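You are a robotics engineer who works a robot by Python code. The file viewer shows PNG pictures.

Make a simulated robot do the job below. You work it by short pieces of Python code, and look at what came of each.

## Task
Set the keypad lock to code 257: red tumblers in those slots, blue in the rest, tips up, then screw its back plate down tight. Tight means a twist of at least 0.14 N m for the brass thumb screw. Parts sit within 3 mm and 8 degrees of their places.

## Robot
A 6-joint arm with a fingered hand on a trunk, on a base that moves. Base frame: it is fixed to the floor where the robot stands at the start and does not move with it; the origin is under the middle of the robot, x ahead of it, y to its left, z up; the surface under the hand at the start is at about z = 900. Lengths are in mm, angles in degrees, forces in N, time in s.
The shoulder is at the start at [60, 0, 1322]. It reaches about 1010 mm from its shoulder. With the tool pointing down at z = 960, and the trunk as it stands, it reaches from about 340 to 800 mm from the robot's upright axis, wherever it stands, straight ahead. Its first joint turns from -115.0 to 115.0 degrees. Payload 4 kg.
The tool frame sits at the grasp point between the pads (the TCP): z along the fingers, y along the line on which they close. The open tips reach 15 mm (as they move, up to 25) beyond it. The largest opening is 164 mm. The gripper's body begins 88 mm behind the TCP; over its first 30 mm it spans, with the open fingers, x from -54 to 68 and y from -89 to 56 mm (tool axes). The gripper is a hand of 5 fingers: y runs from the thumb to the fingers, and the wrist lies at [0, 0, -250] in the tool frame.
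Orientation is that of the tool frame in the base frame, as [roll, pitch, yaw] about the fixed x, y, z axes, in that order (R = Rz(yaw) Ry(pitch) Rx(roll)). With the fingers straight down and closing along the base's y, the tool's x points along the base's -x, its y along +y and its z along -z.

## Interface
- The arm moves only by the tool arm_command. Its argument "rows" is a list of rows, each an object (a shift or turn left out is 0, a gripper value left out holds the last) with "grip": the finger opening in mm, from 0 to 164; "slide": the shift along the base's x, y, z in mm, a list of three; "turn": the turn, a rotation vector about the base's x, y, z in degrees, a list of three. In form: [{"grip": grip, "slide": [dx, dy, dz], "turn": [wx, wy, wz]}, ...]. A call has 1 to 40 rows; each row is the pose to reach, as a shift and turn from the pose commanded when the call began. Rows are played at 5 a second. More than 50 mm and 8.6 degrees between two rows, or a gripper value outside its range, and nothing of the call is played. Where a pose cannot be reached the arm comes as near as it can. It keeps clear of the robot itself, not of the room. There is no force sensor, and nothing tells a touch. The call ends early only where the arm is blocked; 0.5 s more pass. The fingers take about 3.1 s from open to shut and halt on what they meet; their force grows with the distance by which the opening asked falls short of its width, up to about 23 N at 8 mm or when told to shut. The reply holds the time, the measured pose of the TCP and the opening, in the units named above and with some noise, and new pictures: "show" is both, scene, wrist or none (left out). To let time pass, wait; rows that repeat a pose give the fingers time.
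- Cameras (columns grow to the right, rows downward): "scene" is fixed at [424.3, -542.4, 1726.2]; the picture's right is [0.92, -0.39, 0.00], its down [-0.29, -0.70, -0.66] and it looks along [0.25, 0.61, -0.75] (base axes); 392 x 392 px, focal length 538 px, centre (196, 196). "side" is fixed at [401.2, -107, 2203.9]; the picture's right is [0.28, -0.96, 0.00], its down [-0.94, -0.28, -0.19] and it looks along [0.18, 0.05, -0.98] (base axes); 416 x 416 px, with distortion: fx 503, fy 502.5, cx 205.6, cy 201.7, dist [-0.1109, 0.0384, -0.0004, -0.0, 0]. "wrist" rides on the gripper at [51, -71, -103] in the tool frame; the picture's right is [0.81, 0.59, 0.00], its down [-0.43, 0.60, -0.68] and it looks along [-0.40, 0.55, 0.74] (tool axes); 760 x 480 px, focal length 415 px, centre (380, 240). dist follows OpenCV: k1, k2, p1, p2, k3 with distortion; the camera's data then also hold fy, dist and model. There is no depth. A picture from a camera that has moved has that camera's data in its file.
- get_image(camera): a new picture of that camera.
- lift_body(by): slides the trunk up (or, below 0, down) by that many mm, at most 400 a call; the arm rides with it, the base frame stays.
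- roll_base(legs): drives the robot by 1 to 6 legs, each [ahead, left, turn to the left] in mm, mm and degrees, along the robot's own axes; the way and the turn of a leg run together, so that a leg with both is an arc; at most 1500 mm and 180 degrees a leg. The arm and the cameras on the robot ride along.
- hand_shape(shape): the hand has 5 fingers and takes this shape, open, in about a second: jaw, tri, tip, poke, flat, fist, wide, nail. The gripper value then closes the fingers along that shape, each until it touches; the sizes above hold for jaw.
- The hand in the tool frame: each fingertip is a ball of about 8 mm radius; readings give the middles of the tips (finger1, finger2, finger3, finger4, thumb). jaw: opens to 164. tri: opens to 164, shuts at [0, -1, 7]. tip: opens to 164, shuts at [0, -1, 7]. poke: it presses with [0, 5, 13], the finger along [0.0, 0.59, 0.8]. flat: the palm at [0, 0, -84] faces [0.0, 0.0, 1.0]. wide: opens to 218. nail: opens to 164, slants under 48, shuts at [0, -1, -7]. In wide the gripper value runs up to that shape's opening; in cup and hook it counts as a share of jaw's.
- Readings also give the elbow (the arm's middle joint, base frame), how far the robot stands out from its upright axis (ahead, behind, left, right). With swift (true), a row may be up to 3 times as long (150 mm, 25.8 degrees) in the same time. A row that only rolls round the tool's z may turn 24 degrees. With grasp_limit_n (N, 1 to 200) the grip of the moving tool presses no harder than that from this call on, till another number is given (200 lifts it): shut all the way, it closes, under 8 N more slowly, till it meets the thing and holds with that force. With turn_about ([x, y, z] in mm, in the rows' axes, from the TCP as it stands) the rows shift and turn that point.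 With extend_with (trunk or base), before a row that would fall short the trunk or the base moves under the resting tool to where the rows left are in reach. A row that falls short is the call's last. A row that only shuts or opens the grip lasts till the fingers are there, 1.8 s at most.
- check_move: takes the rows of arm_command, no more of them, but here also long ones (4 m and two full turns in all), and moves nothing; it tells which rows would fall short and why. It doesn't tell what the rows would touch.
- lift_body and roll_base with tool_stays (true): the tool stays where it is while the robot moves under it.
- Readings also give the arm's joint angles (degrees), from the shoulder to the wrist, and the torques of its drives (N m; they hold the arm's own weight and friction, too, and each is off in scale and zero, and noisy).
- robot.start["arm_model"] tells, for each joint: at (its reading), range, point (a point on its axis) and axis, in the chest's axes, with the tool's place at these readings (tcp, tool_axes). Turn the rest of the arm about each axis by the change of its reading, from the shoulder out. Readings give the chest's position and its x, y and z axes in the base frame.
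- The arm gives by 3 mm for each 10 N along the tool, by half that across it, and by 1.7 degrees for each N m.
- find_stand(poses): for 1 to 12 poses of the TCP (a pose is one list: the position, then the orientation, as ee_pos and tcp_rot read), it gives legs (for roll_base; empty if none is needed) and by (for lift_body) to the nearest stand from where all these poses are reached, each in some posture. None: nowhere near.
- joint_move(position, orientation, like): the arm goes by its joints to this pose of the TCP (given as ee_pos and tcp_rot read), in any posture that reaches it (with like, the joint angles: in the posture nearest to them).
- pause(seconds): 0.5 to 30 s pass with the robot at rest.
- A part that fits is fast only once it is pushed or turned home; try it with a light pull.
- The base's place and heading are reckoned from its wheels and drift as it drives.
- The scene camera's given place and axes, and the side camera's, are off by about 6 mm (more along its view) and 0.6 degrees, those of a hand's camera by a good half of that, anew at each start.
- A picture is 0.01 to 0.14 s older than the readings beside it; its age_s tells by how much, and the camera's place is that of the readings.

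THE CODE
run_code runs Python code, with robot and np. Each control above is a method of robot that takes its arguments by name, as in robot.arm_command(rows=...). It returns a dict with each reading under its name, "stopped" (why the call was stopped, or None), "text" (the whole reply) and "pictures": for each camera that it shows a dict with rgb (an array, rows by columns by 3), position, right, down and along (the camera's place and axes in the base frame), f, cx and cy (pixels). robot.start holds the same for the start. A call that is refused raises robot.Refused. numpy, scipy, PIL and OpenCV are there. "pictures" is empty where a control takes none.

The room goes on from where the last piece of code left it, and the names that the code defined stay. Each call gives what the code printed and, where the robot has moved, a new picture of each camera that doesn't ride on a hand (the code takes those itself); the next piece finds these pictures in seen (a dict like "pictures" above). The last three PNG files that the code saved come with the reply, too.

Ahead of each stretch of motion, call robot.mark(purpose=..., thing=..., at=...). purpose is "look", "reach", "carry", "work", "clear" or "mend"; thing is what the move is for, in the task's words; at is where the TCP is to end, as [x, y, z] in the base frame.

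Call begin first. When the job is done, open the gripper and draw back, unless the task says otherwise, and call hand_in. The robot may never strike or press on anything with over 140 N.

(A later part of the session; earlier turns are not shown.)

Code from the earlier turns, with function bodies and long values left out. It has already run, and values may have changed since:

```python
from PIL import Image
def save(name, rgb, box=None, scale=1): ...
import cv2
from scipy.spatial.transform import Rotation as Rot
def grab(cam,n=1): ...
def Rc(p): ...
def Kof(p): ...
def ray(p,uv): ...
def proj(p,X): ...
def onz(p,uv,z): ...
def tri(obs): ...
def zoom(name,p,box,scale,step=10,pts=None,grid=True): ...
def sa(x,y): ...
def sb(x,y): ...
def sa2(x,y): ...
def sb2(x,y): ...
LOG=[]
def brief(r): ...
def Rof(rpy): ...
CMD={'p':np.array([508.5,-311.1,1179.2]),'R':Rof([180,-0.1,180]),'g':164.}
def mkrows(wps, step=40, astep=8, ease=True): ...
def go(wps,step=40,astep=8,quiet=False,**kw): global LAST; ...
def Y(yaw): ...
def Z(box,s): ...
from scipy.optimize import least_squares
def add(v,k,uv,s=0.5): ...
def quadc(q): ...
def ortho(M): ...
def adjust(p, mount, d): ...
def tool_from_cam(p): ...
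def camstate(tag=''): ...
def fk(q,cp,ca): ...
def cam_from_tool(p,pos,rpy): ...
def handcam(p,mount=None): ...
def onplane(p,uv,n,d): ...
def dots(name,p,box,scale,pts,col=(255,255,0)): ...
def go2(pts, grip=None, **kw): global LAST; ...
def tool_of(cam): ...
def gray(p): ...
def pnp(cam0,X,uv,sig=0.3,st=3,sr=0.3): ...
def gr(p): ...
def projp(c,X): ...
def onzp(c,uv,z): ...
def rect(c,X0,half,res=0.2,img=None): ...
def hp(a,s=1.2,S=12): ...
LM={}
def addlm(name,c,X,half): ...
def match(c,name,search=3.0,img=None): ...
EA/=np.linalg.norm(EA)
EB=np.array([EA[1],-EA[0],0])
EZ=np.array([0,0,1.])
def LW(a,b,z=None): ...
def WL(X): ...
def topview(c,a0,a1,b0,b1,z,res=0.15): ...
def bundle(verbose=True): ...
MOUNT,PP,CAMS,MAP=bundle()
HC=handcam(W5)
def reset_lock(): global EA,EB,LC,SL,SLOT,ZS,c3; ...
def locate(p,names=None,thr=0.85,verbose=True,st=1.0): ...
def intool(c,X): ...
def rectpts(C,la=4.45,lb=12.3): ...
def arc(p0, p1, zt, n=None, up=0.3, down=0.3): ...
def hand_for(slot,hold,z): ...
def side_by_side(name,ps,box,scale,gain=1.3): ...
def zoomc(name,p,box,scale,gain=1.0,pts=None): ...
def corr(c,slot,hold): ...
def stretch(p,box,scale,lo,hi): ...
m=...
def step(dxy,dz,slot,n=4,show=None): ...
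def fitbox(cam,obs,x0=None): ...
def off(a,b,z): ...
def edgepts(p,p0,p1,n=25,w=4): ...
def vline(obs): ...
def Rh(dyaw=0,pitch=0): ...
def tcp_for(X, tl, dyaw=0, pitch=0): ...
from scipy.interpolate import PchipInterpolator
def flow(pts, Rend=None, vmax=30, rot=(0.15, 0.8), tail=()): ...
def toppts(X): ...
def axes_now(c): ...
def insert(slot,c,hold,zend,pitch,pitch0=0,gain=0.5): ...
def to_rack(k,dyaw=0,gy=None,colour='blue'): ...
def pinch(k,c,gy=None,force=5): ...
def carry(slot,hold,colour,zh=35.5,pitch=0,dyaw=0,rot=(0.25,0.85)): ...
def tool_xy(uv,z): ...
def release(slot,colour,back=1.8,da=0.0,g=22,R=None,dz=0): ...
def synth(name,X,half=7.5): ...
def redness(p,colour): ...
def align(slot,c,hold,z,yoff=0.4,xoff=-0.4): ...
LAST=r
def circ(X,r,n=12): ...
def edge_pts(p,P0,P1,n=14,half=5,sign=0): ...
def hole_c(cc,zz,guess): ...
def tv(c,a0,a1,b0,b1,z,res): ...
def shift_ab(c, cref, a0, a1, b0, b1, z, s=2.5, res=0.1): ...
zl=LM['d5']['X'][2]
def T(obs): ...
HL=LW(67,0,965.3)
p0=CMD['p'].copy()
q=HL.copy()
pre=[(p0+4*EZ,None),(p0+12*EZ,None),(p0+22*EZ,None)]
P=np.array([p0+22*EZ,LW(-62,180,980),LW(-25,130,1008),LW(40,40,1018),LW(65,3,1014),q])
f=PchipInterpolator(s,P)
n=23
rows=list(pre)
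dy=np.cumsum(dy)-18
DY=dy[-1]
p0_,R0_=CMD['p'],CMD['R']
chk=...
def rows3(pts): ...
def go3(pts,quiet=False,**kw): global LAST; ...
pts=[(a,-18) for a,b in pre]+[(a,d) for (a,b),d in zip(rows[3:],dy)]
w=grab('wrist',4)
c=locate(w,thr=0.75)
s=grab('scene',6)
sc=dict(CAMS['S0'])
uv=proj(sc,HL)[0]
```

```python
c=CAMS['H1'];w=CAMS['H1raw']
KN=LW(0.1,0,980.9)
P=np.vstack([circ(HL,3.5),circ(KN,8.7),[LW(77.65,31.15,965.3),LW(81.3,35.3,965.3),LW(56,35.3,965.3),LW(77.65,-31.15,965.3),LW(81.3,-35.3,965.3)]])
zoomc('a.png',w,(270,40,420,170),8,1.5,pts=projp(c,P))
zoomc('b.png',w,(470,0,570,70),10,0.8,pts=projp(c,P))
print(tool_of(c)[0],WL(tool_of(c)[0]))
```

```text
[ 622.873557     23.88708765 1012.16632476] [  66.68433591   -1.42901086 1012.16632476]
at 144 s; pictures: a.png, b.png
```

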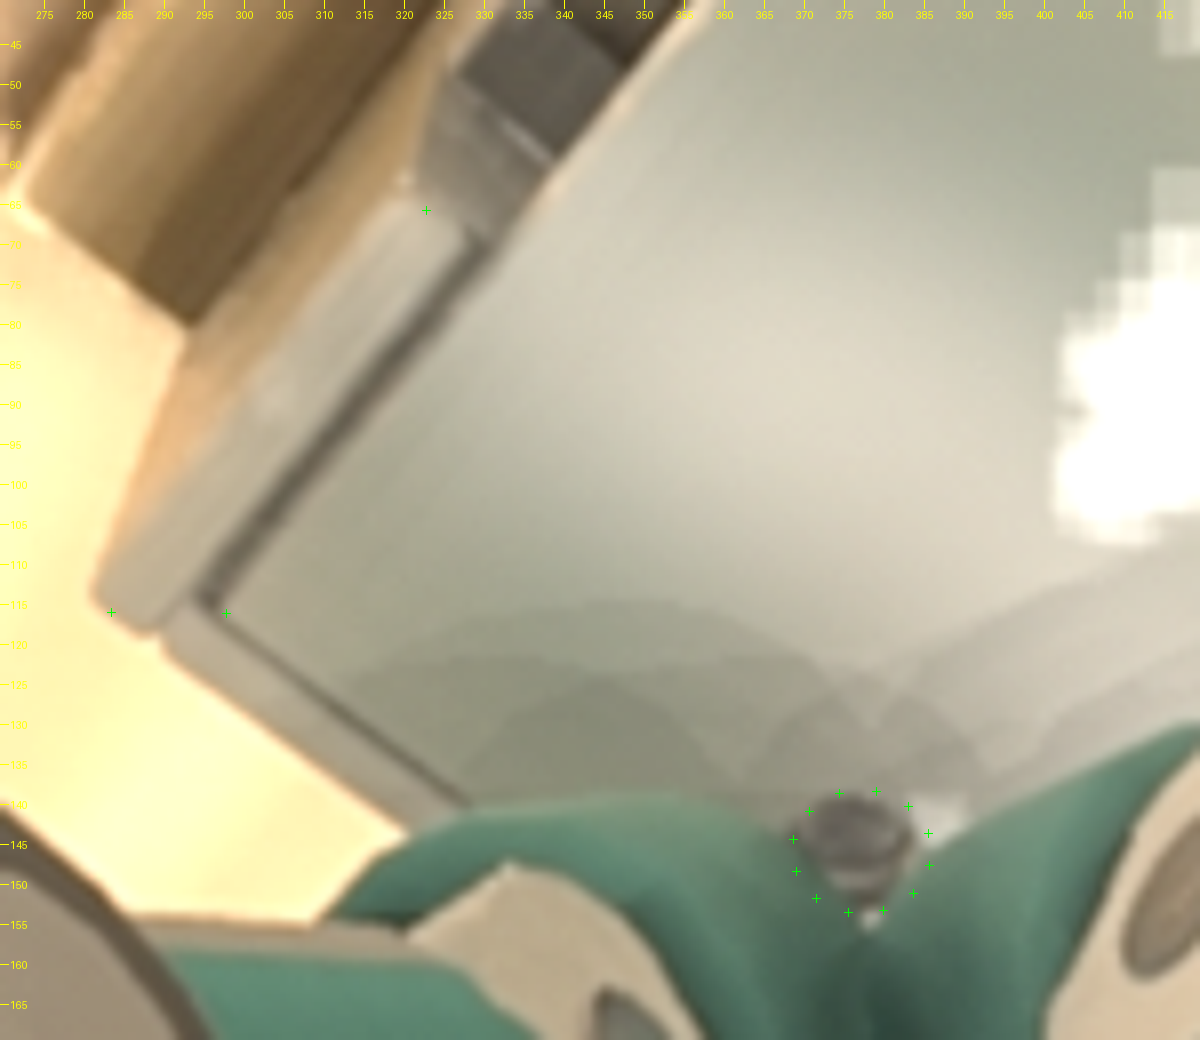

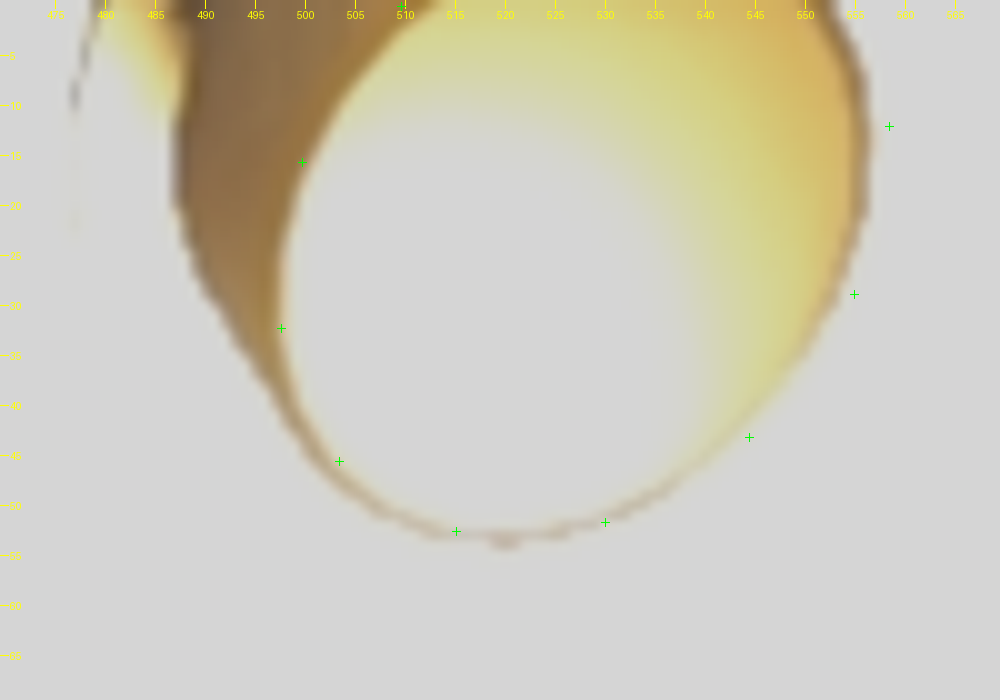

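```python
def ring_edge(p,uv0,rx,ry,half=4,n=48,chan=None,sign=-1):
    g=cv2.GaussianBlur(p['rgb'].astype(np.float32),(0,0),0.6)
    g=g[...,0] if chan is None else chan(g)
    out=[]
    for t in np.linspace(0,2*np.pi,n,endpoint=False):
        P0=np.array(uv0)+[rx*np.cos(t),ry*np.sin(t)];nn=np.array([np.cos(t)/rx,np.sin(t)/ry]);nn/=np.linalg.norm(nn)
        s=np.arange(-half,half+.01,0.1);Q=(P0+s[:,None]*nn).astype(np.float32)
        v=cv2.remap(g,Q[:,0][None],Q[:,1][None],cv2.INTER_CUBIC)[0];d=sign*(v[8:]-v[:-8]);i=d.argmax();out.append((*Q[i+4],d[i]))
    return np.array(out)
def fit_head(p,uv0=(378.7,216),Rr=None,z=None,thr=4,tilt=True):
    E=ring_edge(p,uv0,24.7,19,half=3);E=E[E[:,2]>thr]
    rays=np.array([ray(HC,u-PP) for u in E[:,:2]]);O=HC['position']
    def res(x):
        C=np.array([x[0],x[1],z if z is not None else x[2]]);n=np.array([x[3]*tilt,x[4]*tilt,1.]);n/=np.linalg.norm(n)
        t=((C-O)@n)/(rays@n);Q=O+rays*t[:,None];return np.r_[(np.linalg.norm(Q-C,axis=1)-(Rr or x[5]))/0.1,1e-3*(x-[0,0,5,0,0,8])]
    s=least_squares(res,[0,0,5,0,0,8],loss='soft_l1');return s.x,np.std(s.fun[:-6])*0.1,E
for zz in (4.5,5.5):
    x,sd,E=fit_head(w,z=zz);print(zz,x.round(3),sd,len(E))
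x,sd,E=fit_head(w,Rr=8.0);print('R8',x.round(3),sd)
x,sd,E=fit_head(w,Rr=8.0,tilt=False);print('R8 no tilt',x.round(3),sd)
c0=CAMS['H1']
X=np.array([HL+0.15*EA+0.1*EB,KN,LW(77.75,31.2,965.3)]);pr=projp(c0,np.array([HL,KN,LW(77.65,31.15,965.3)]))
U=np.array([[376.2,146.7],pr[1]+[-1.3,-0.3],[297.0,115.5]])
c1,s=pnp(c0,X,U,sig=0.4,st=1.5,sr=0.15);print(s.x.round(2),(projp(c1,X)-U).round(1));print('TCP',WL(tool_of(c1)[0]).round(2),'hole in tool',intool(c1,HL).round(2), Rot.from_matrix(tool_of(c1)[1]).as_euler('xyz',degrees=True).round(2))
zoomc('a.png',w,(345,185,415,245),12,1.2,pts=E[:,:2])
```

```text
4.5 [-0.826  0.38   5.    -3.135  4.45   8.097] 0.09718830909179532 45
5.5 [-1.31   1.033  5.    -3.135  4.45   8.173] 0.09812545007686235 45
R8 [-0.189 -0.482  3.182 -3.145  4.464  8.   ] 0.09597893275715434
R8 no tilt [-0.828  0.384  3.79   0.     0.     8.   ] 0.12343429810663256
[-0.29 -0.14  0.32 -0.01 -0.03  0.02] [[-0.1 -0.9]
 [ 0.1  0. ]
 [-0.   0.4]]
TCP [  66.49   -1.67 1012.45] hole in tool [-0.71 -1.57 47.15] [ 1.7994e+02  1.7000e-01 -1.0799e+02]
at 144 s; pictures: a.png
```

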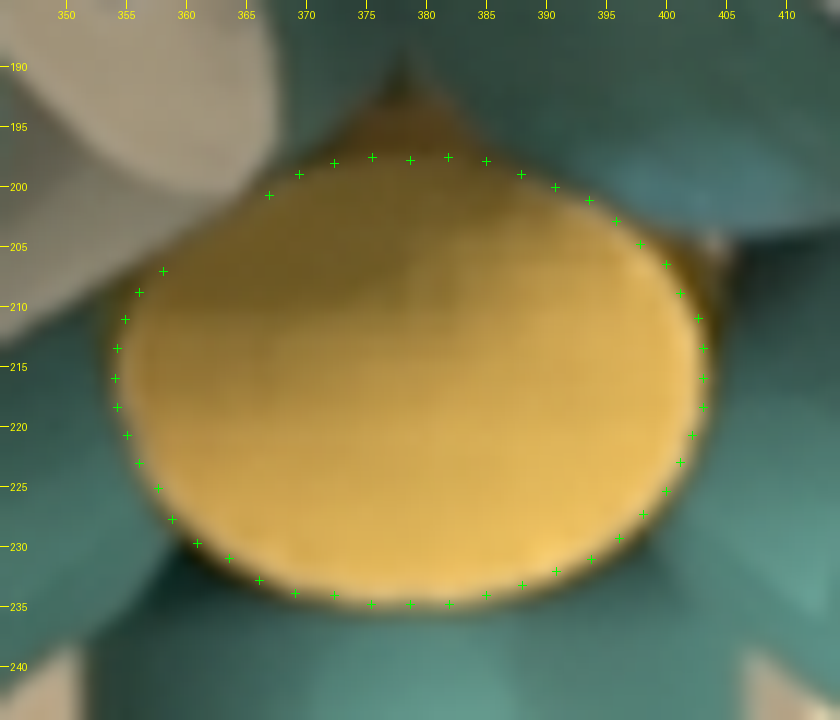

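```python
def fit_head2(E,z,Rr=None):
    rays=np.array([ray(HC,u-PP) for u in E[:,:2]]);O=HC['position']
    def res(x):
        C=np.array([x[0],x[1],z]);n=np.array([x[2],x[3],1.]);n/=np.linalg.norm(n)
        t=((C-O)@n)/(rays@n);Q=O+rays*t[:,None];return (np.linalg.norm(Q-C,axis=1)-x[4])/0.05
    s=least_squares(res,[0,0,0,0,8],loss='soft_l1',bounds=([-5,-5,-.3,-.3,6],[5,5,.3,.3,10]));return s.x.round(3),np.degrees(s.x[2:4]).round(1),round(np.std(s.fun)*0.05,3)
keep=~((E[:,1]<209)&((E[:,0]<369)))
print('held',fit_head2(E[keep],4.8))
pa=CAMS['S1a']
Ea=ring_edge(pa,(376.7,181.3),22.3,18.2,half=2.5,chan=lambda g:g[...,0]-g[...,1],sign=1)
print('block',fit_head2(Ea[Ea[:,2]>1.5],23.3),(Ea[:,2]>1.5).sum())
for nm in ('S1a','S1g'):
    cc=CAMS[nm]
    print(nm,{k:(np.round(m[0]-projp(cc,LM[k]['X'])[0],1).tolist(),round(m[1],2)) for k in LM if k[0]=='k' and (m:=match(cc,k))})
    print(projp(cc,np.array([LW(-55.5,169.7,919.1),LW(-56,170,904)])).round(1))
ims=[zoomc(None,CAMS['S1a'],(330,85,420,205),7,1.3,pts=np.vstack([Ea[Ea[:,2]>1.5,:2],projp(CAMS['S1a'],np.array([LW(-55.5,169.7,919.1)]))])),zoomc(None,CAMS['S1g'],(330,85,420,205),7,1.3,pts=projp(CAMS['S1g'],np.array([LW(-55.5,169.7,919.1)])))]
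o=Image.new('RGB',(1260,840))
for i,im in enumerate(ims): o.paste(im,(630*i,0))
o.save('a.png')
```

```text
held (array([-1.324e+00,  1.054e+00, -2.000e-03, -2.700e-02,  8.148e+00]), array([-0.1, -1.5]), np.float64(0.087))
block (array([-1.048, -0.694,  0.016, -0.064,  7.82 ]), array([ 0.9, -3.7]), np.float64(0.106)) 31
S1a {'k6': ([-0.1, 0.1], 0.99)}
[[357.3 109.6]
 [358.9  93.5]]
S1g {'k6': ([0.0, 0.1], 0.98)}
[[354.3 133.9]
 [356.3 114.5]]
at 144 s; pictures: a.png
```

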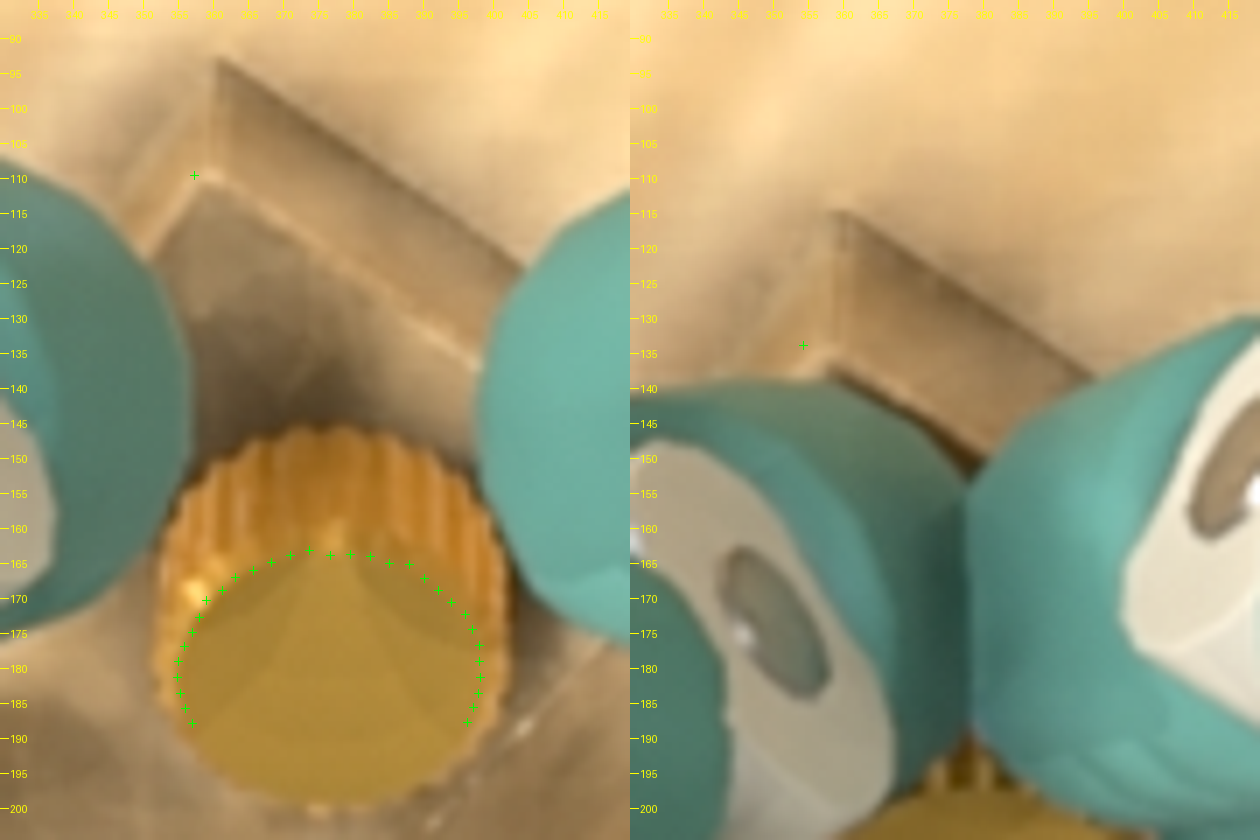

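```python
HOLD=np.array([-1.25,0.9,4.8])
tp,Rt=tool_of(c1);e=intool(c1,HL)
d=Rt@np.array([e[0]-HOLD[0],e[1]-HOLD[1],0]);d[2]=0;print(d,tp-CMD['p'])
q=CMD['p']+0.9*d;q[2]=1002.0
r=go3([(CMD['p']+0.6*d-3*EZ,DY),(CMD['p']+0.9*d-6.5*EZ,DY),(q,DY)])
w=grab('wrist',6);c0=adjust(w,MOUNT,np.zeros(6));CAMS['H1b']=c0
KN=LW(0.1,0,980.9)
Pm=np.vstack([circ(HL,3.5),circ(KN,8.7),[LW(77.75,31.2,965.3),LW(81.3,35.3,965.3),LW(56,35.3,965.3)]])
zoomc('a.png',w,(270,60,420,190),8,1.5,pts=projp(c0,Pm))
zoomc('b.png',w,(480,10,580,80),10,0.8,pts=projp(c0,Pm))
print(WL(tool_of(c0)[0]),intool(c0,HL),projp(c0,np.array([HL,KN,LW(77.75,31.2,965.3)])))
```

```text
[ 2.18618156 -1.27885475  0.        ] [-1.70867425 -0.33647347  1.44873101]
cmd [ 626.3   22.9 1002. ] 167.9 got [625.4, 24.6, 1003.0] [-179.9, 0.2, -108.1] grip 9.6 t 144.9 
 tips [[11.5, -3.9, 6.8], [8.0, 10.9, 6.1], [-7.8, 11.7, 7.5], [-12.1, -3.7, 5.5], [-0.3, -12.2, 7.8]] 
 j [-1.6, 34.8, 0.0, 116.3, 0.3, 28.6, -160.5] tq [0.85, -19.84, 0.36, -5.79, 0.07, -0.63, -0.17]
[6.66172590e+01 8.54030770e-01 1.00402407e+03] [-2.24089053e-02  9.15421581e-01  3.87245483e+01] [[381.54630037 160.31139289]
 [539.53672739  36.67017285]
 [299.55007975 130.47133632]]
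at 145 s; pictures: scene, side, a.png, b.png
```

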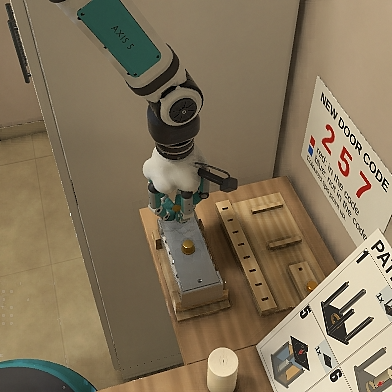

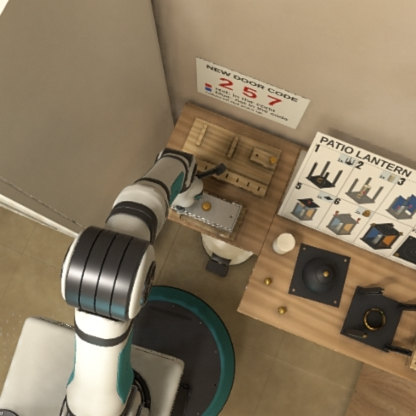

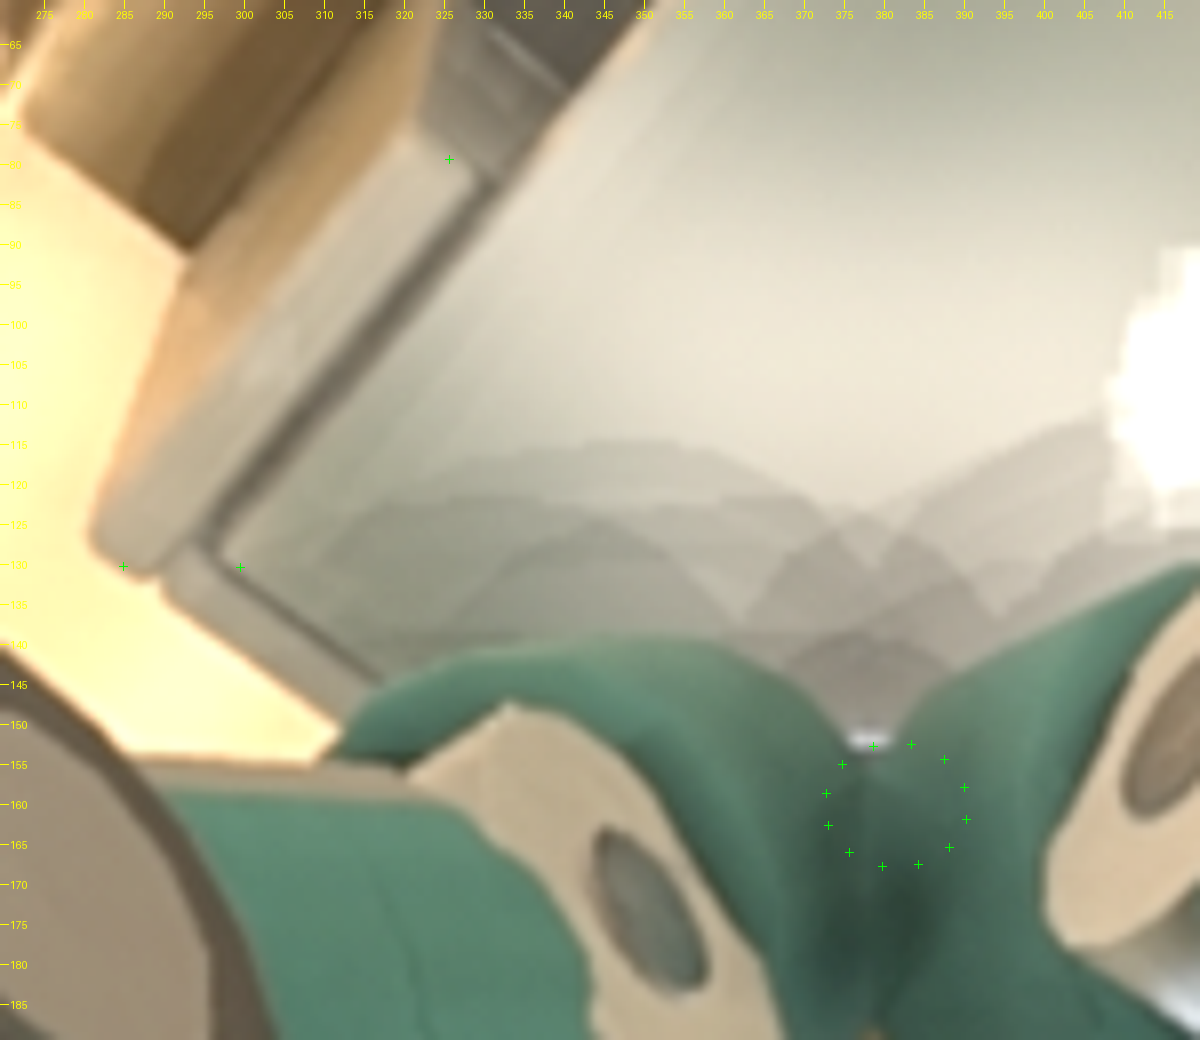

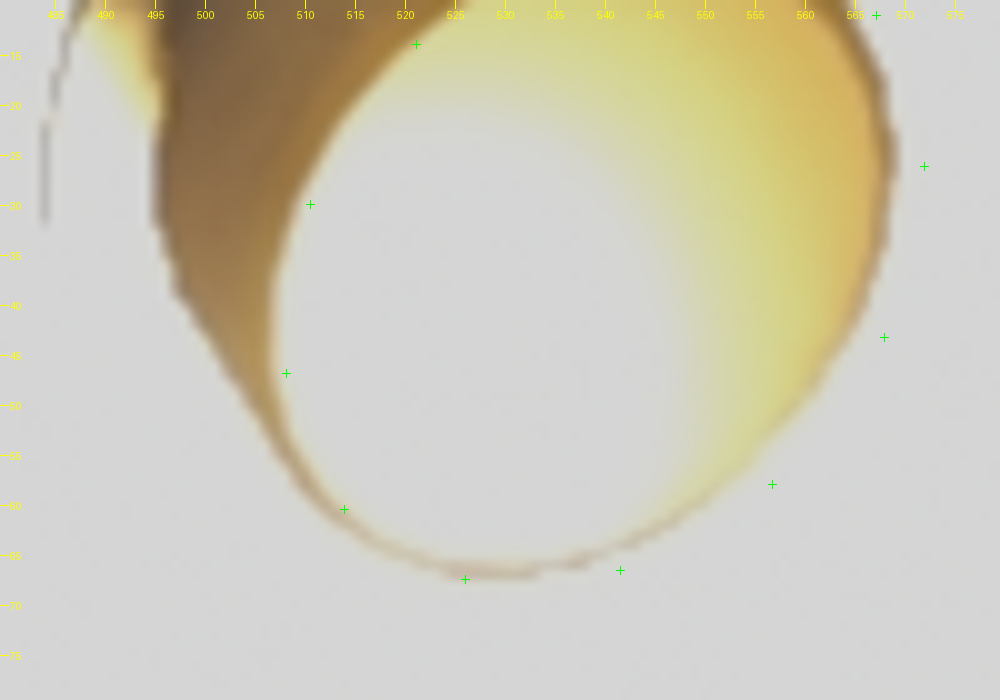

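```python
def pmatch(c,ref,X,half,s=2.5,res=0.1):
    a,b,z=WL(X)
    f=lambda cc,h: cv2.cvtColor(tv(cc,a-h,a+h+1e-6*0,b-h,b+h,z,res),cv2.COLOR_RGB2GRAY).astype(np.float32)
    T=f(ref,half);I=f(c,half+s)
    hpf=lambda im: im-cv2.GaussianBlur(im,(0,0),15)
    k=int(round(s/res));Tb=hpf(f(ref,half+s))[k:-k,k:-k]
    m=cv2.matchTemplate(hpf(I),Tb,cv2.TM_CCOEFF_NORMED);j,i=np.unravel_index(m.argmax(),m.shape)
    if min(i,j)==0 or max(i,j)==m.shape[0]-1: return None,0
    di=0.5*(m[j,i-1]-m[j,i+1])/(m[j,i-1]-2*m[j,i]+m[j,i+1]);dj=0.5*(m[j-1,i]-m[j+1,i])/(m[j-1,i]-2*m[j,i]+m[j+1,i])
    return projp(c,LW(a+(k-i-di)*res,b+(k-j-dj)*res,z))[0],float(m.max())
def reloc(p,ref,patches,thr=0.7,st=1.2,verbose=True):
    c0=adjust(p,MOUNT,np.zeros(6));c=c0
    for it in range(2):
        X=[];U=[];Q=[]
        for Xp,h in patches:
            u,sc=pmatch(c,ref,Xp,h,s=3 if it==0 else 1.2)
            if u is not None and sc>thr: X.append(Xp);U.append(u);Q.append(round(sc,2))
        if not X: print('none');return c0
        c,s=pnp(c0,np.array(X),np.array(U),sig=0.25,st=st,sr=0.08)
    tp,Rt=tool_of(c)
    if verbose: print('TCP',WL(tp).round(2),'-cmd',(tp-CMD['p']).round(2),'corr',s.x.round(2),Q,(projp(c,np.array(X))-np.array(U)).round(1).tolist())
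    return c
PAT_L=[(LW(78,32,965.3),4.5),(LW(57,33,965.3),4),(LW(4,-1,980.9),6.5)]
c2=reloc(w,c1,PAT_L);print('hole in tool',intool(c2,HL).round(2),'hold',HOLD)
```

```text
TCP [ 6.64600e+01 -1.90000e-01  1.00394e+03] -cmd [-2.21  0.63  1.94] corr [-1.02 -0.06 -0.11  0.01  0.01  0.02] [0.97, 0.98, 0.95] [[-0.0, 0.2], [0.1, -0.2], [-0.0, -0.0]]
hole in tool [-0.4  -0.08 38.64] hold [-1.25  0.9   4.8 ]
at 145 s; pictures: none, as the robot has not moved
```

```python
def corr(c,X,hold):
    tp,Rt=tool_of(c);e=intool(c,X);d=Rt@np.array([e[0]-hold[0],e[1]-hold[1],0]);d[2]=0;return d
def headpos(p,z=4.8):
    E=ring_edge(p,(378.7,216),24.7,19,half=3);E=E[E[:,2]>4];lo=E[(E[:,1]>225)];return np.round([(E[:,0].min()+E[:,0].max())/2,np.sort(lo[:,1])[-4:].mean()],2)
d=corr(c2,HL,HOLD);print(d)
q=CMD['p']+0.85*d-3*EZ
r=go3([(CMD['p']+0.85*d-1.2*EZ,DY),(q,DY)])
w=grab('wrist',4);c3=reloc(w,c1,PAT_L);print('hole in tool',intool(c3,HL).round(2),'head',headpos(w),headpos(CAMS['H1raw']))
```

```text
[ 0.664654   -1.11262597  0.        ]
cmd [626.9  22.  999. ] 167.9 got [627.2, 22.2, 999.5] [-179.9, 0.2, -108.1] grip 9.4 t 145.6 
 tips [[11.5, -3.9, 6.8], [8.0, 10.9, 6.1], [-7.8, 11.7, 7.5], [-12.1, -3.7, 5.5], [-0.3, -12.2, 7.8]] 
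 j [-1.4, 35.5, 0.0, 115.9, 0.4, 28.4, -160.7] tq [0.59, -19.87, 0.52, -6.01, 0.03, -0.54, -0.17]
TCP [  65.42    1.52 1000.38] -cmd [-1.18  0.38  1.38] corr [-0.73 -0.43 -0.56  0.01  0.    0.03] [0.96, 0.98, 0.94] [[0.0, 0.1], [0.0, -0.0], [-0.0, -0.0]]
hole in tool [-1.06  1.71 35.09] head [378.6  234.68] [378.6  234.68]
at 146 s; pictures: scene, side
```

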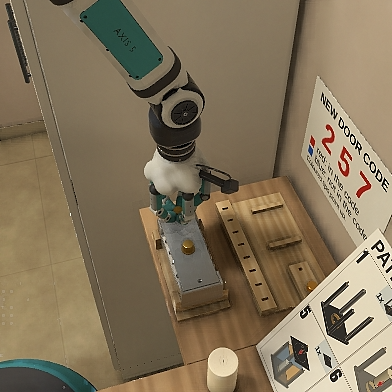

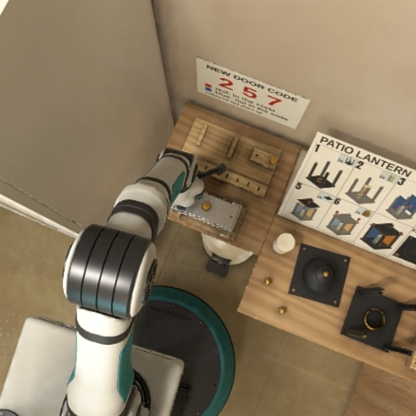

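```python
d=corr(c3,HL,HOLD);print(d)
q=CMD['p']+0.7*d-3*EZ
r=go3([(CMD['p']+0.7*d-1.2*EZ,DY),(q,DY)])
w=grab('wrist',4);c3=reloc(w,c1,PAT_L);print('hole in tool',intool(c3,HL).round(2),'head',headpos(w))
```

```text
[-0.82734434  0.07167829  0.        ]
cmd [626.3  22.  996. ] 167.9 got [624.8, 23.0, 995.1] [-179.9, 0.1, -108.1] grip 9.3 t 146.4 
 tips [[11.5, -3.9, 6.8], [8.0, 10.9, 6.1], [-7.8, 11.7, 7.5], [-12.1, -3.7, 5.5], [-0.3, -12.2, 7.8]] 
 j [-1.4, 35.8, 0.0, 116.1, 0.4, 27.9, -160.7] tq [1.36, -19.37, 0.28, -6.59, 0.13, -0.53, -0.2]
TCP [ 65.05   0.   996.75] -cmd [-2.15  0.11  0.75] corr [-0.64  1.06  0.29  0.04  0.    0.04] [0.83, 0.97, 0.95] [[-0.1, 0.7], [0.2, -0.2], [-0.1, -0.1]]
hole in tool [-1.77  0.36 31.46] head [378.6  234.68]
at 146 s; pictures: scene, side
```

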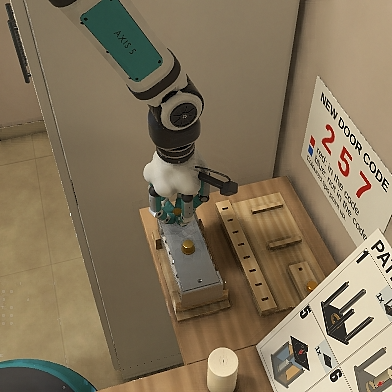

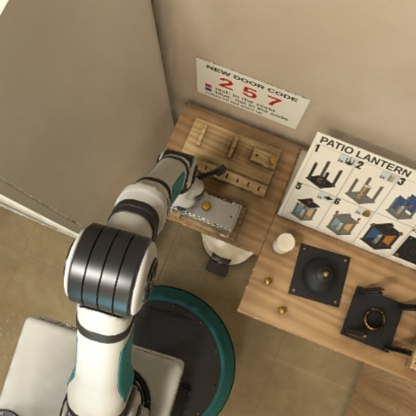

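```python
PAT_L=[(LW(74,36,965.3),3.5),(LW(57,33,965.3),4),(LW(4,-1,980.9),6.5)]
c3=reloc(w,c1,PAT_L);print('hole in tool',intool(c3,HL).round(2))
d=corr(c3,HL,HOLD);print(d)
q=CMD['p']+0.4*d-3*EZ
r=go3([(CMD['p']+0.4*d-1.5*EZ,DY),(q,DY)])
w=grab('wrist',4);c3=reloc(w,c1,PAT_L);print('hole in tool',intool(c3,HL).round(2),'head',headpos(w))
side_by_side('a.png',[CAMS['H1raw'],w],(280,100,435,260),4,1.3)
```

```text
TCP [ 6.5080e+01 -3.0000e-02  9.9666e+02] -cmd [-2.17  0.14  0.66] corr [-0.67  1.1   0.22  0.03  0.    0.04] [0.96, 0.97, 0.95] [[-0.1, 0.5], [0.1, -0.1], [-0.0, -0.1]]
hole in tool [-1.75  0.32 31.37]
[0.70393984 0.29485691 0.        ]
cmd [626.6  22.1 993. ] 167.9 got [626.6, 23.7, 993.2] [-179.9, 0.2, -108.1] grip 9.3 t 147.1 
 tips [[11.5, -3.9, 6.8], [8.0, 10.9, 6.1], [-8.6, 13.1, 7.4], [-12.1, -3.7, 5.5], [-0.3, -12.2, 7.8]] 
 j [-1.4, 36.2, 0.0, 115.9, 0.4, 27.7, -160.8] tq [1.09, -19.39, 0.59, -5.76, 0.13, -0.66, -0.22]
TCP [6.5360e+01 6.0000e-01 9.9418e+02] -cmd [-1.8   0.23  1.18] corr [-1.81  0.44 -0.5  -0.01  0.01 -0.01] [0.92, 0.97, 0.95] [[0.3, -0.3], [-0.3, 0.2], [0.0, 0.0]]
hole in tool [-1.35  0.92 28.89] head [378.6  234.68]
at 147 s; pictures: scene, side, a.png
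```

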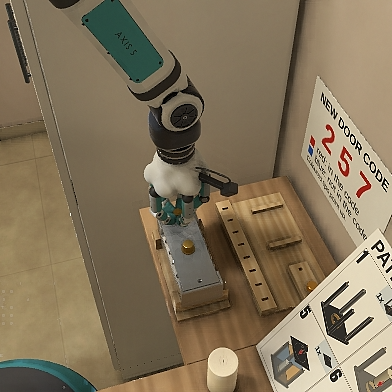

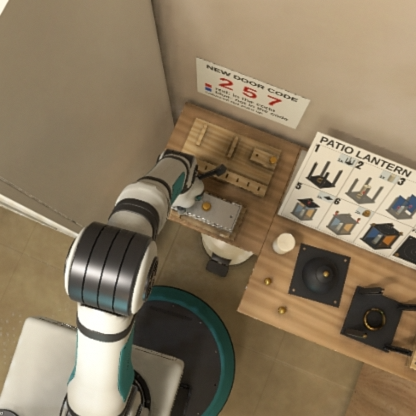

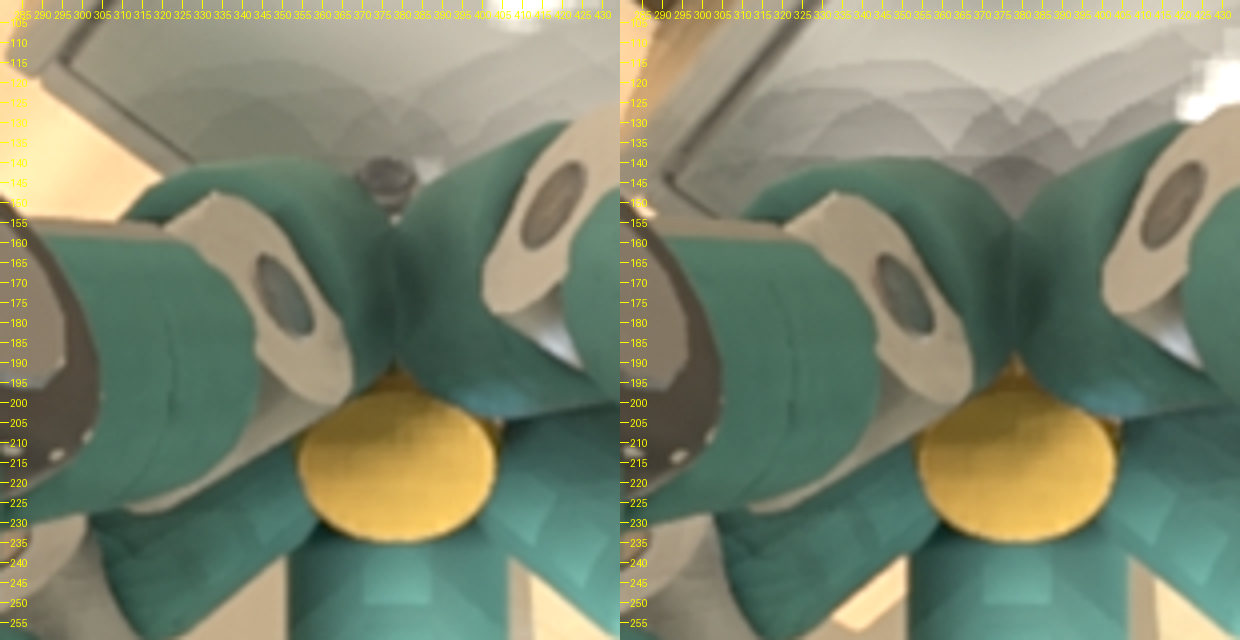

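```python
q=CMD['p']-2.5*EZ
r=go3([(CMD['p']-1.3*EZ,DY),(q,DY)])
w=grab('wrist',4);c3=reloc(w,c1,PAT_L);print('hole in tool',intool(c3,HL).round(2),'head',headpos(w))
```

```text
cmd [626.6  22.1 990.5] 167.9 got [625.9, 24.0, 990.6] [-179.9, 0.2, -108.1] grip 9.3 t 147.8 
 tips [[11.5, -3.9, 6.8], [8.0, 10.9, 6.1], [-8.6, 13.1, 7.4], [-12.1, -3.7, 5.5], [-0.3, -12.2, 7.8]] 
 j [-1.5, 36.6, 0.0, 115.9, 0.4, 27.2, -160.6] tq [0.84, -19.02, 0.42, -5.93, 0.08, -0.46, -0.16]
TCP [6.5920e+01 2.8000e-01 9.9117e+02] -cmd [-2.07  0.83  0.67] corr [ 0.22 -0.49 -0.23 -0.01 -0.   -0.01] [0.9, 0.96, 0.95] [[0.0, 0.0], [-0.1, -0.1], [0.0, 0.0]]
hole in tool [-0.88  0.43 25.88] head [379.   234.68]
at 148 s; pictures: scene, side
```

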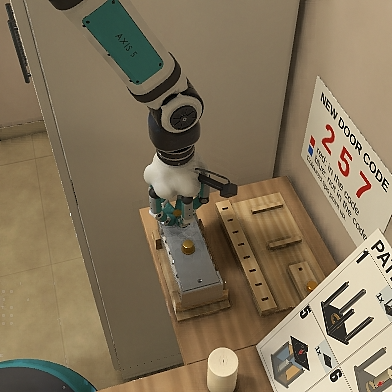

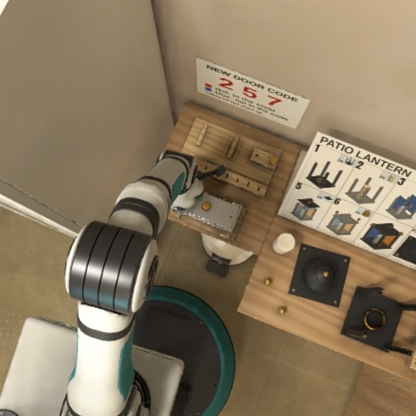

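```python
q=CMD['p']-2.5*EZ
r=go3([(CMD['p']-1.3*EZ,DY),(q,DY)])
w=grab('wrist',4);c3=reloc(w,c1,PAT_L);print('hole in tool',intool(c3,HL).round(2),'head',headpos(w))
side_by_side('a.png',[CAMS['H1raw'],w],(335,170,425,250),7,1.3)
```

```text
cmd [626.6  22.1 988. ] 167.9 got [626.2, 23.4, 988.3] [-179.9, 0.2, -108.1] grip 9.2 t 148.7 
 tips [[11.5, -3.9, 6.8], [8.0, 10.9, 6.1], [-8.2, 11.7, 6.8], [-12.1, -3.7, 5.5], [-0.3, -12.2, 7.8]] 
 j [-1.5, 37.0, 0.0, 115.7, 0.4, 27.1, -160.6] tq [0.72, -20.76, 0.27, -5.7, 0.23, -0.43, -0.19]
TCP [6.5970e+01 7.9000e-01 9.8827e+02] -cmd [-1.55  0.83  0.27] corr [ 0.17  0.28 -0.61 -0.04  0.01 -0.08] [0.81, 0.95, 0.94] [[0.1, -0.5], [-0.2, 0.1], [0.0, 0.1]]
hole in tool [-0.73  0.97 22.97] head [378.43 234.68]
at 149 s; pictures: scene, side, a.png
```

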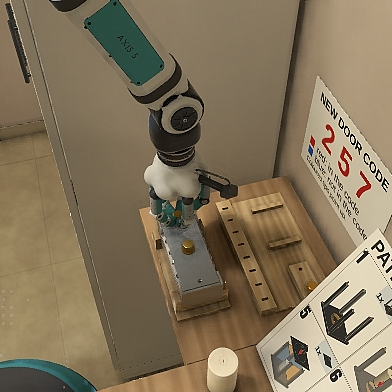

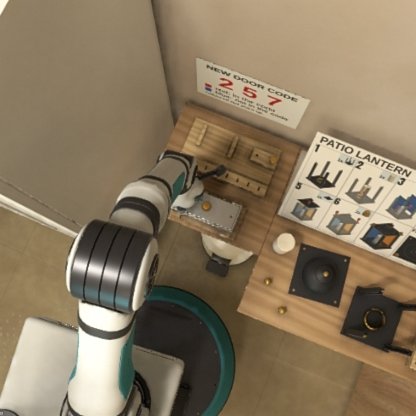

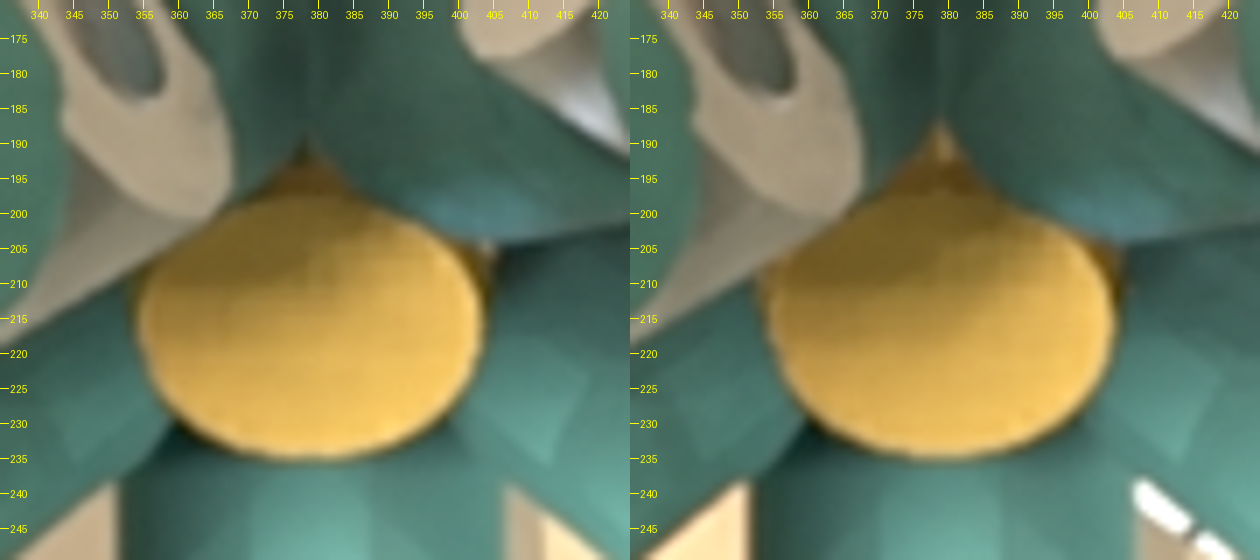

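```python
q=CMD['p']-2.0*EZ
r=go3([(CMD['p']-1.0*EZ,DY),(q,DY)])
w=grab('wrist',4);PAT_L2=[(LW(68,35,965.3),3.5),(LW(57,33,965.3),4),(LW(4,-1,980.9),6.5)]
c3=reloc(w,c1,PAT_L2);print('hole in tool',intool(c3,HL).round(2),'head',headpos(w))
side_by_side('a.png',[CAMS['H1raw'],w],(335,170,425,250),7,1.3)
```

```text
cmd [626.6  22.1 986. ] 167.9 got [626.2, 23.5, 988.1] [-179.9, 0.2, -108.1] grip 9.3 t 149.1 
 tips [[11.5, -3.9, 6.8], [8.0, 10.9, 6.1], [-8.2, 11.7, 6.8], [-12.1, -3.7, 5.5], [-0.3, -12.2, 7.8]] 
 j [-1.5, 37.0, 0.0, 115.7, 0.4, 27.0, -160.6] tq [0.69, -18.31, 0.31, -5.47, 0.21, -0.49, -0.19]
TCP [6.5900e+01 9.1000e-01 9.8873e+02] -cmd [-1.44  0.75  2.73] corr [ 0.39  0.18  0.03  0.   -0.    0.  ] [0.95, 0.93] [[-0.0, 0.0], [-0.0, -0.0]]
hole in tool [-0.74  1.12 23.44] head [379.   234.68]
at 149 s; pictures: scene, side, a.png
```

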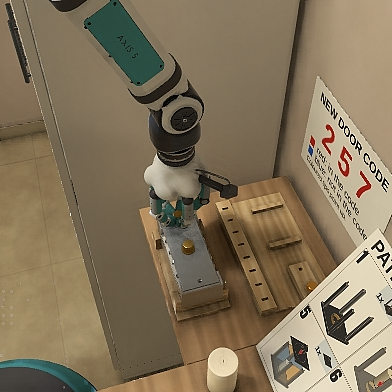

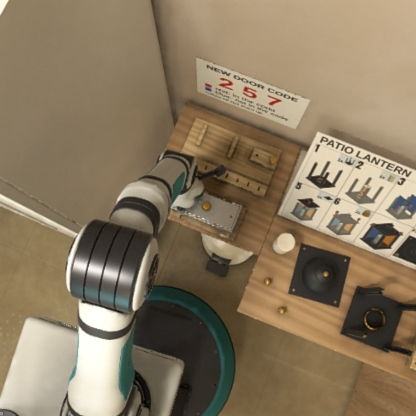

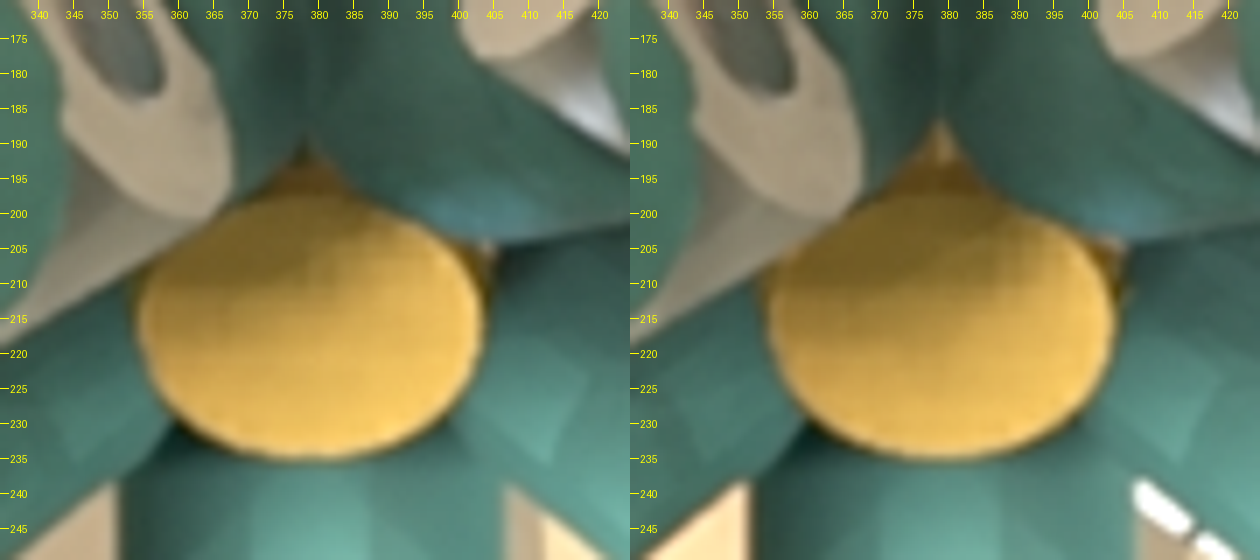

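```python
s=grab('scene',4);sd=grab('side',4)
ims=[zoomc(None,s,(170,145,250,215),8,1.2),zoomc(None,sd,(170,145,250,215),8,1.2)]
o=Image.new('RGB',(1280,560))
for i,im in enumerate(ims): o.paste(im,(640*i,0))
o.save('a.png')
tp,Rt=tool_of(c3)
for rr_ in (87,110,130):
    X=tp+Rt@np.array([51/87.4*rr_,-71/87.4*rr_,-103]);print(rr_,proj(CAMS['S0'],X).round(0),proj(CAMS['D0'],X).round(0))
```

```text
87 [[223. 193.]] [[216. 173.]]
110 [[236. 199.]] [[226. 170.]]
130 [[248. 204.]] [[234. 167.]]
at 149 s; pictures: a.png
```

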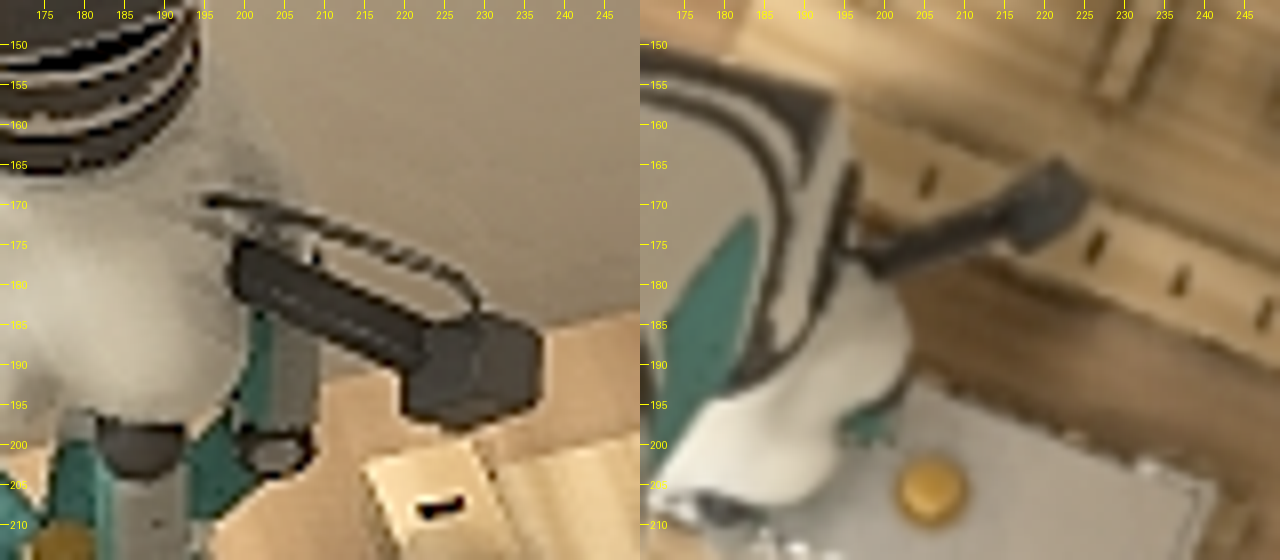

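```python
def Rm(dy): return Rh(dy).as_matrix()
def stroke_pts(dy1,h,feed=0.0,step=22,g=None):
    p0=CMD['p'];dy0=CMD['dy'];h=np.array([h[0],h[1],0.]);ax=p0+Rm(dy0)@h
    tot=abs(dy1-dy0);n=int(np.ceil(tot/step+0.9));wts=np.ones(n);wts[0]=wts[-1]=0.55
    fr=np.cumsum(wts)/wts.sum()
    return [(ax-Rm(dy0+(dy1-dy0)*f)@h-feed*f*EZ,dy0+(dy1-dy0)*f,g) for f in fr]
H=np.array([-0.7,1.4])
pts=stroke_pts(-158,H,feed=0.8)
print(len(pts),np.diff([p[1] for p in pts]).round(1))
robot.mark(purpose='work',thing='brass thumb screw',at=pts[-1][0].tolist())
try:
    r=go3(pts)
    w=grab('wrist',4);CAMS['T1raw']=w;c0=adjust(w,MOUNT,np.zeros(6));print(WL(tool_of(c0)[0]),intool(c0,HL),headpos(w));save('b.png',w['rgb'])
except robot.Refused as e: print('refused',e)
```

```text
16 [-21.6 -21.6 -21.6 -21.6 -21.6 -21.6 -21.6 -21.6 -21.6 -21.6 -21.6 -21.6 -21.6 -21.6 -11.9]
cmd [627.   22.9 985.2] -158.0 got [626.2, 22.9, 987.8] [179.9, -0.1, -74.1] grip 9.2 t 152.8 
 tips [[11.5, -3.9, 6.8], [8.0, 10.9, 6.1], [-8.2, 11.7, 6.8], [-12.1, -3.7, 5.5], [-0.3, -12.2, 7.8]] 
 j [-1.7, 37.3, 0.0, 115.4, -0.1, 27.4, 165.9] tq [0.89, -20.2, 0.21, -5.58, 0.04, -0.54, -0.2]
[ 67.01711924   2.52022397 987.50566704] [-0.8918632   2.26996413 22.21475441] [379.   234.68]
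at 153 s; pictures: scene, side, b.png
```

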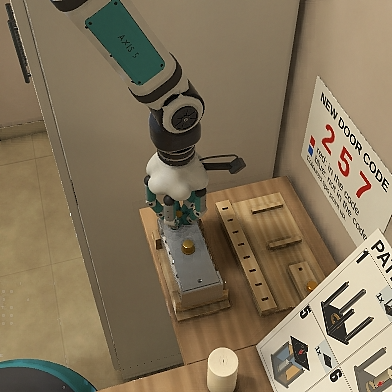

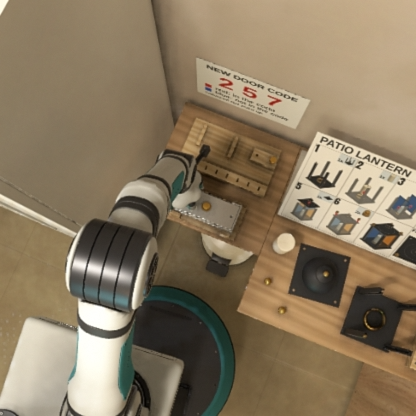

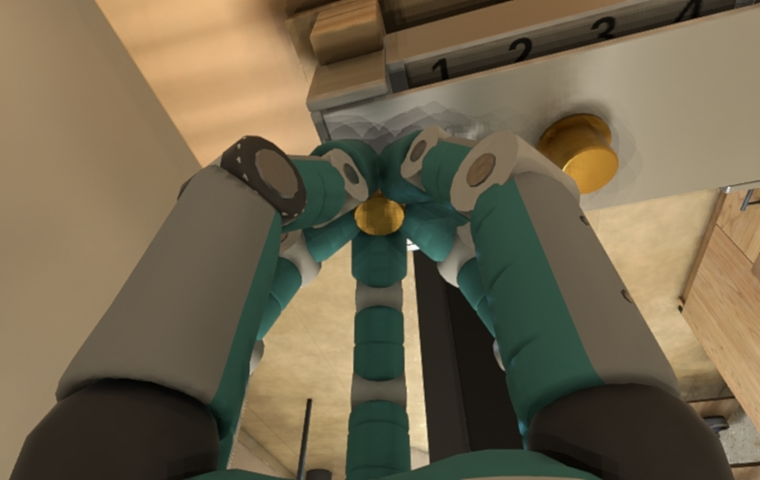

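```python
w=CAMS['T1raw'];c0=adjust(w,MOUNT,np.zeros(6))
t1=topview(c0,-50,90,15,45,zl,res=0.12);t2=topview(CAMS['W3'],-50,90,15,45,zl,res=0.12);t3=topview(c0,-50,90,-40,45,965.3,res=0.12)
o=Image.new('RGB',(t1.width,t1.height*2+t3.height));o.paste(t1,(0,0));o.paste(t2,(0,t1.height));o.paste(t3,(0,2*t1.height));o.save('a.png')
zoomc('b.png',w,(530,105,630,205),9,1.2,pts=projp(c0,np.vstack([circ(KN,8.5),circ(LW(0.1,0,965.3),12)])))
```

```text
at 153 s; pictures: a.png, b.png
```

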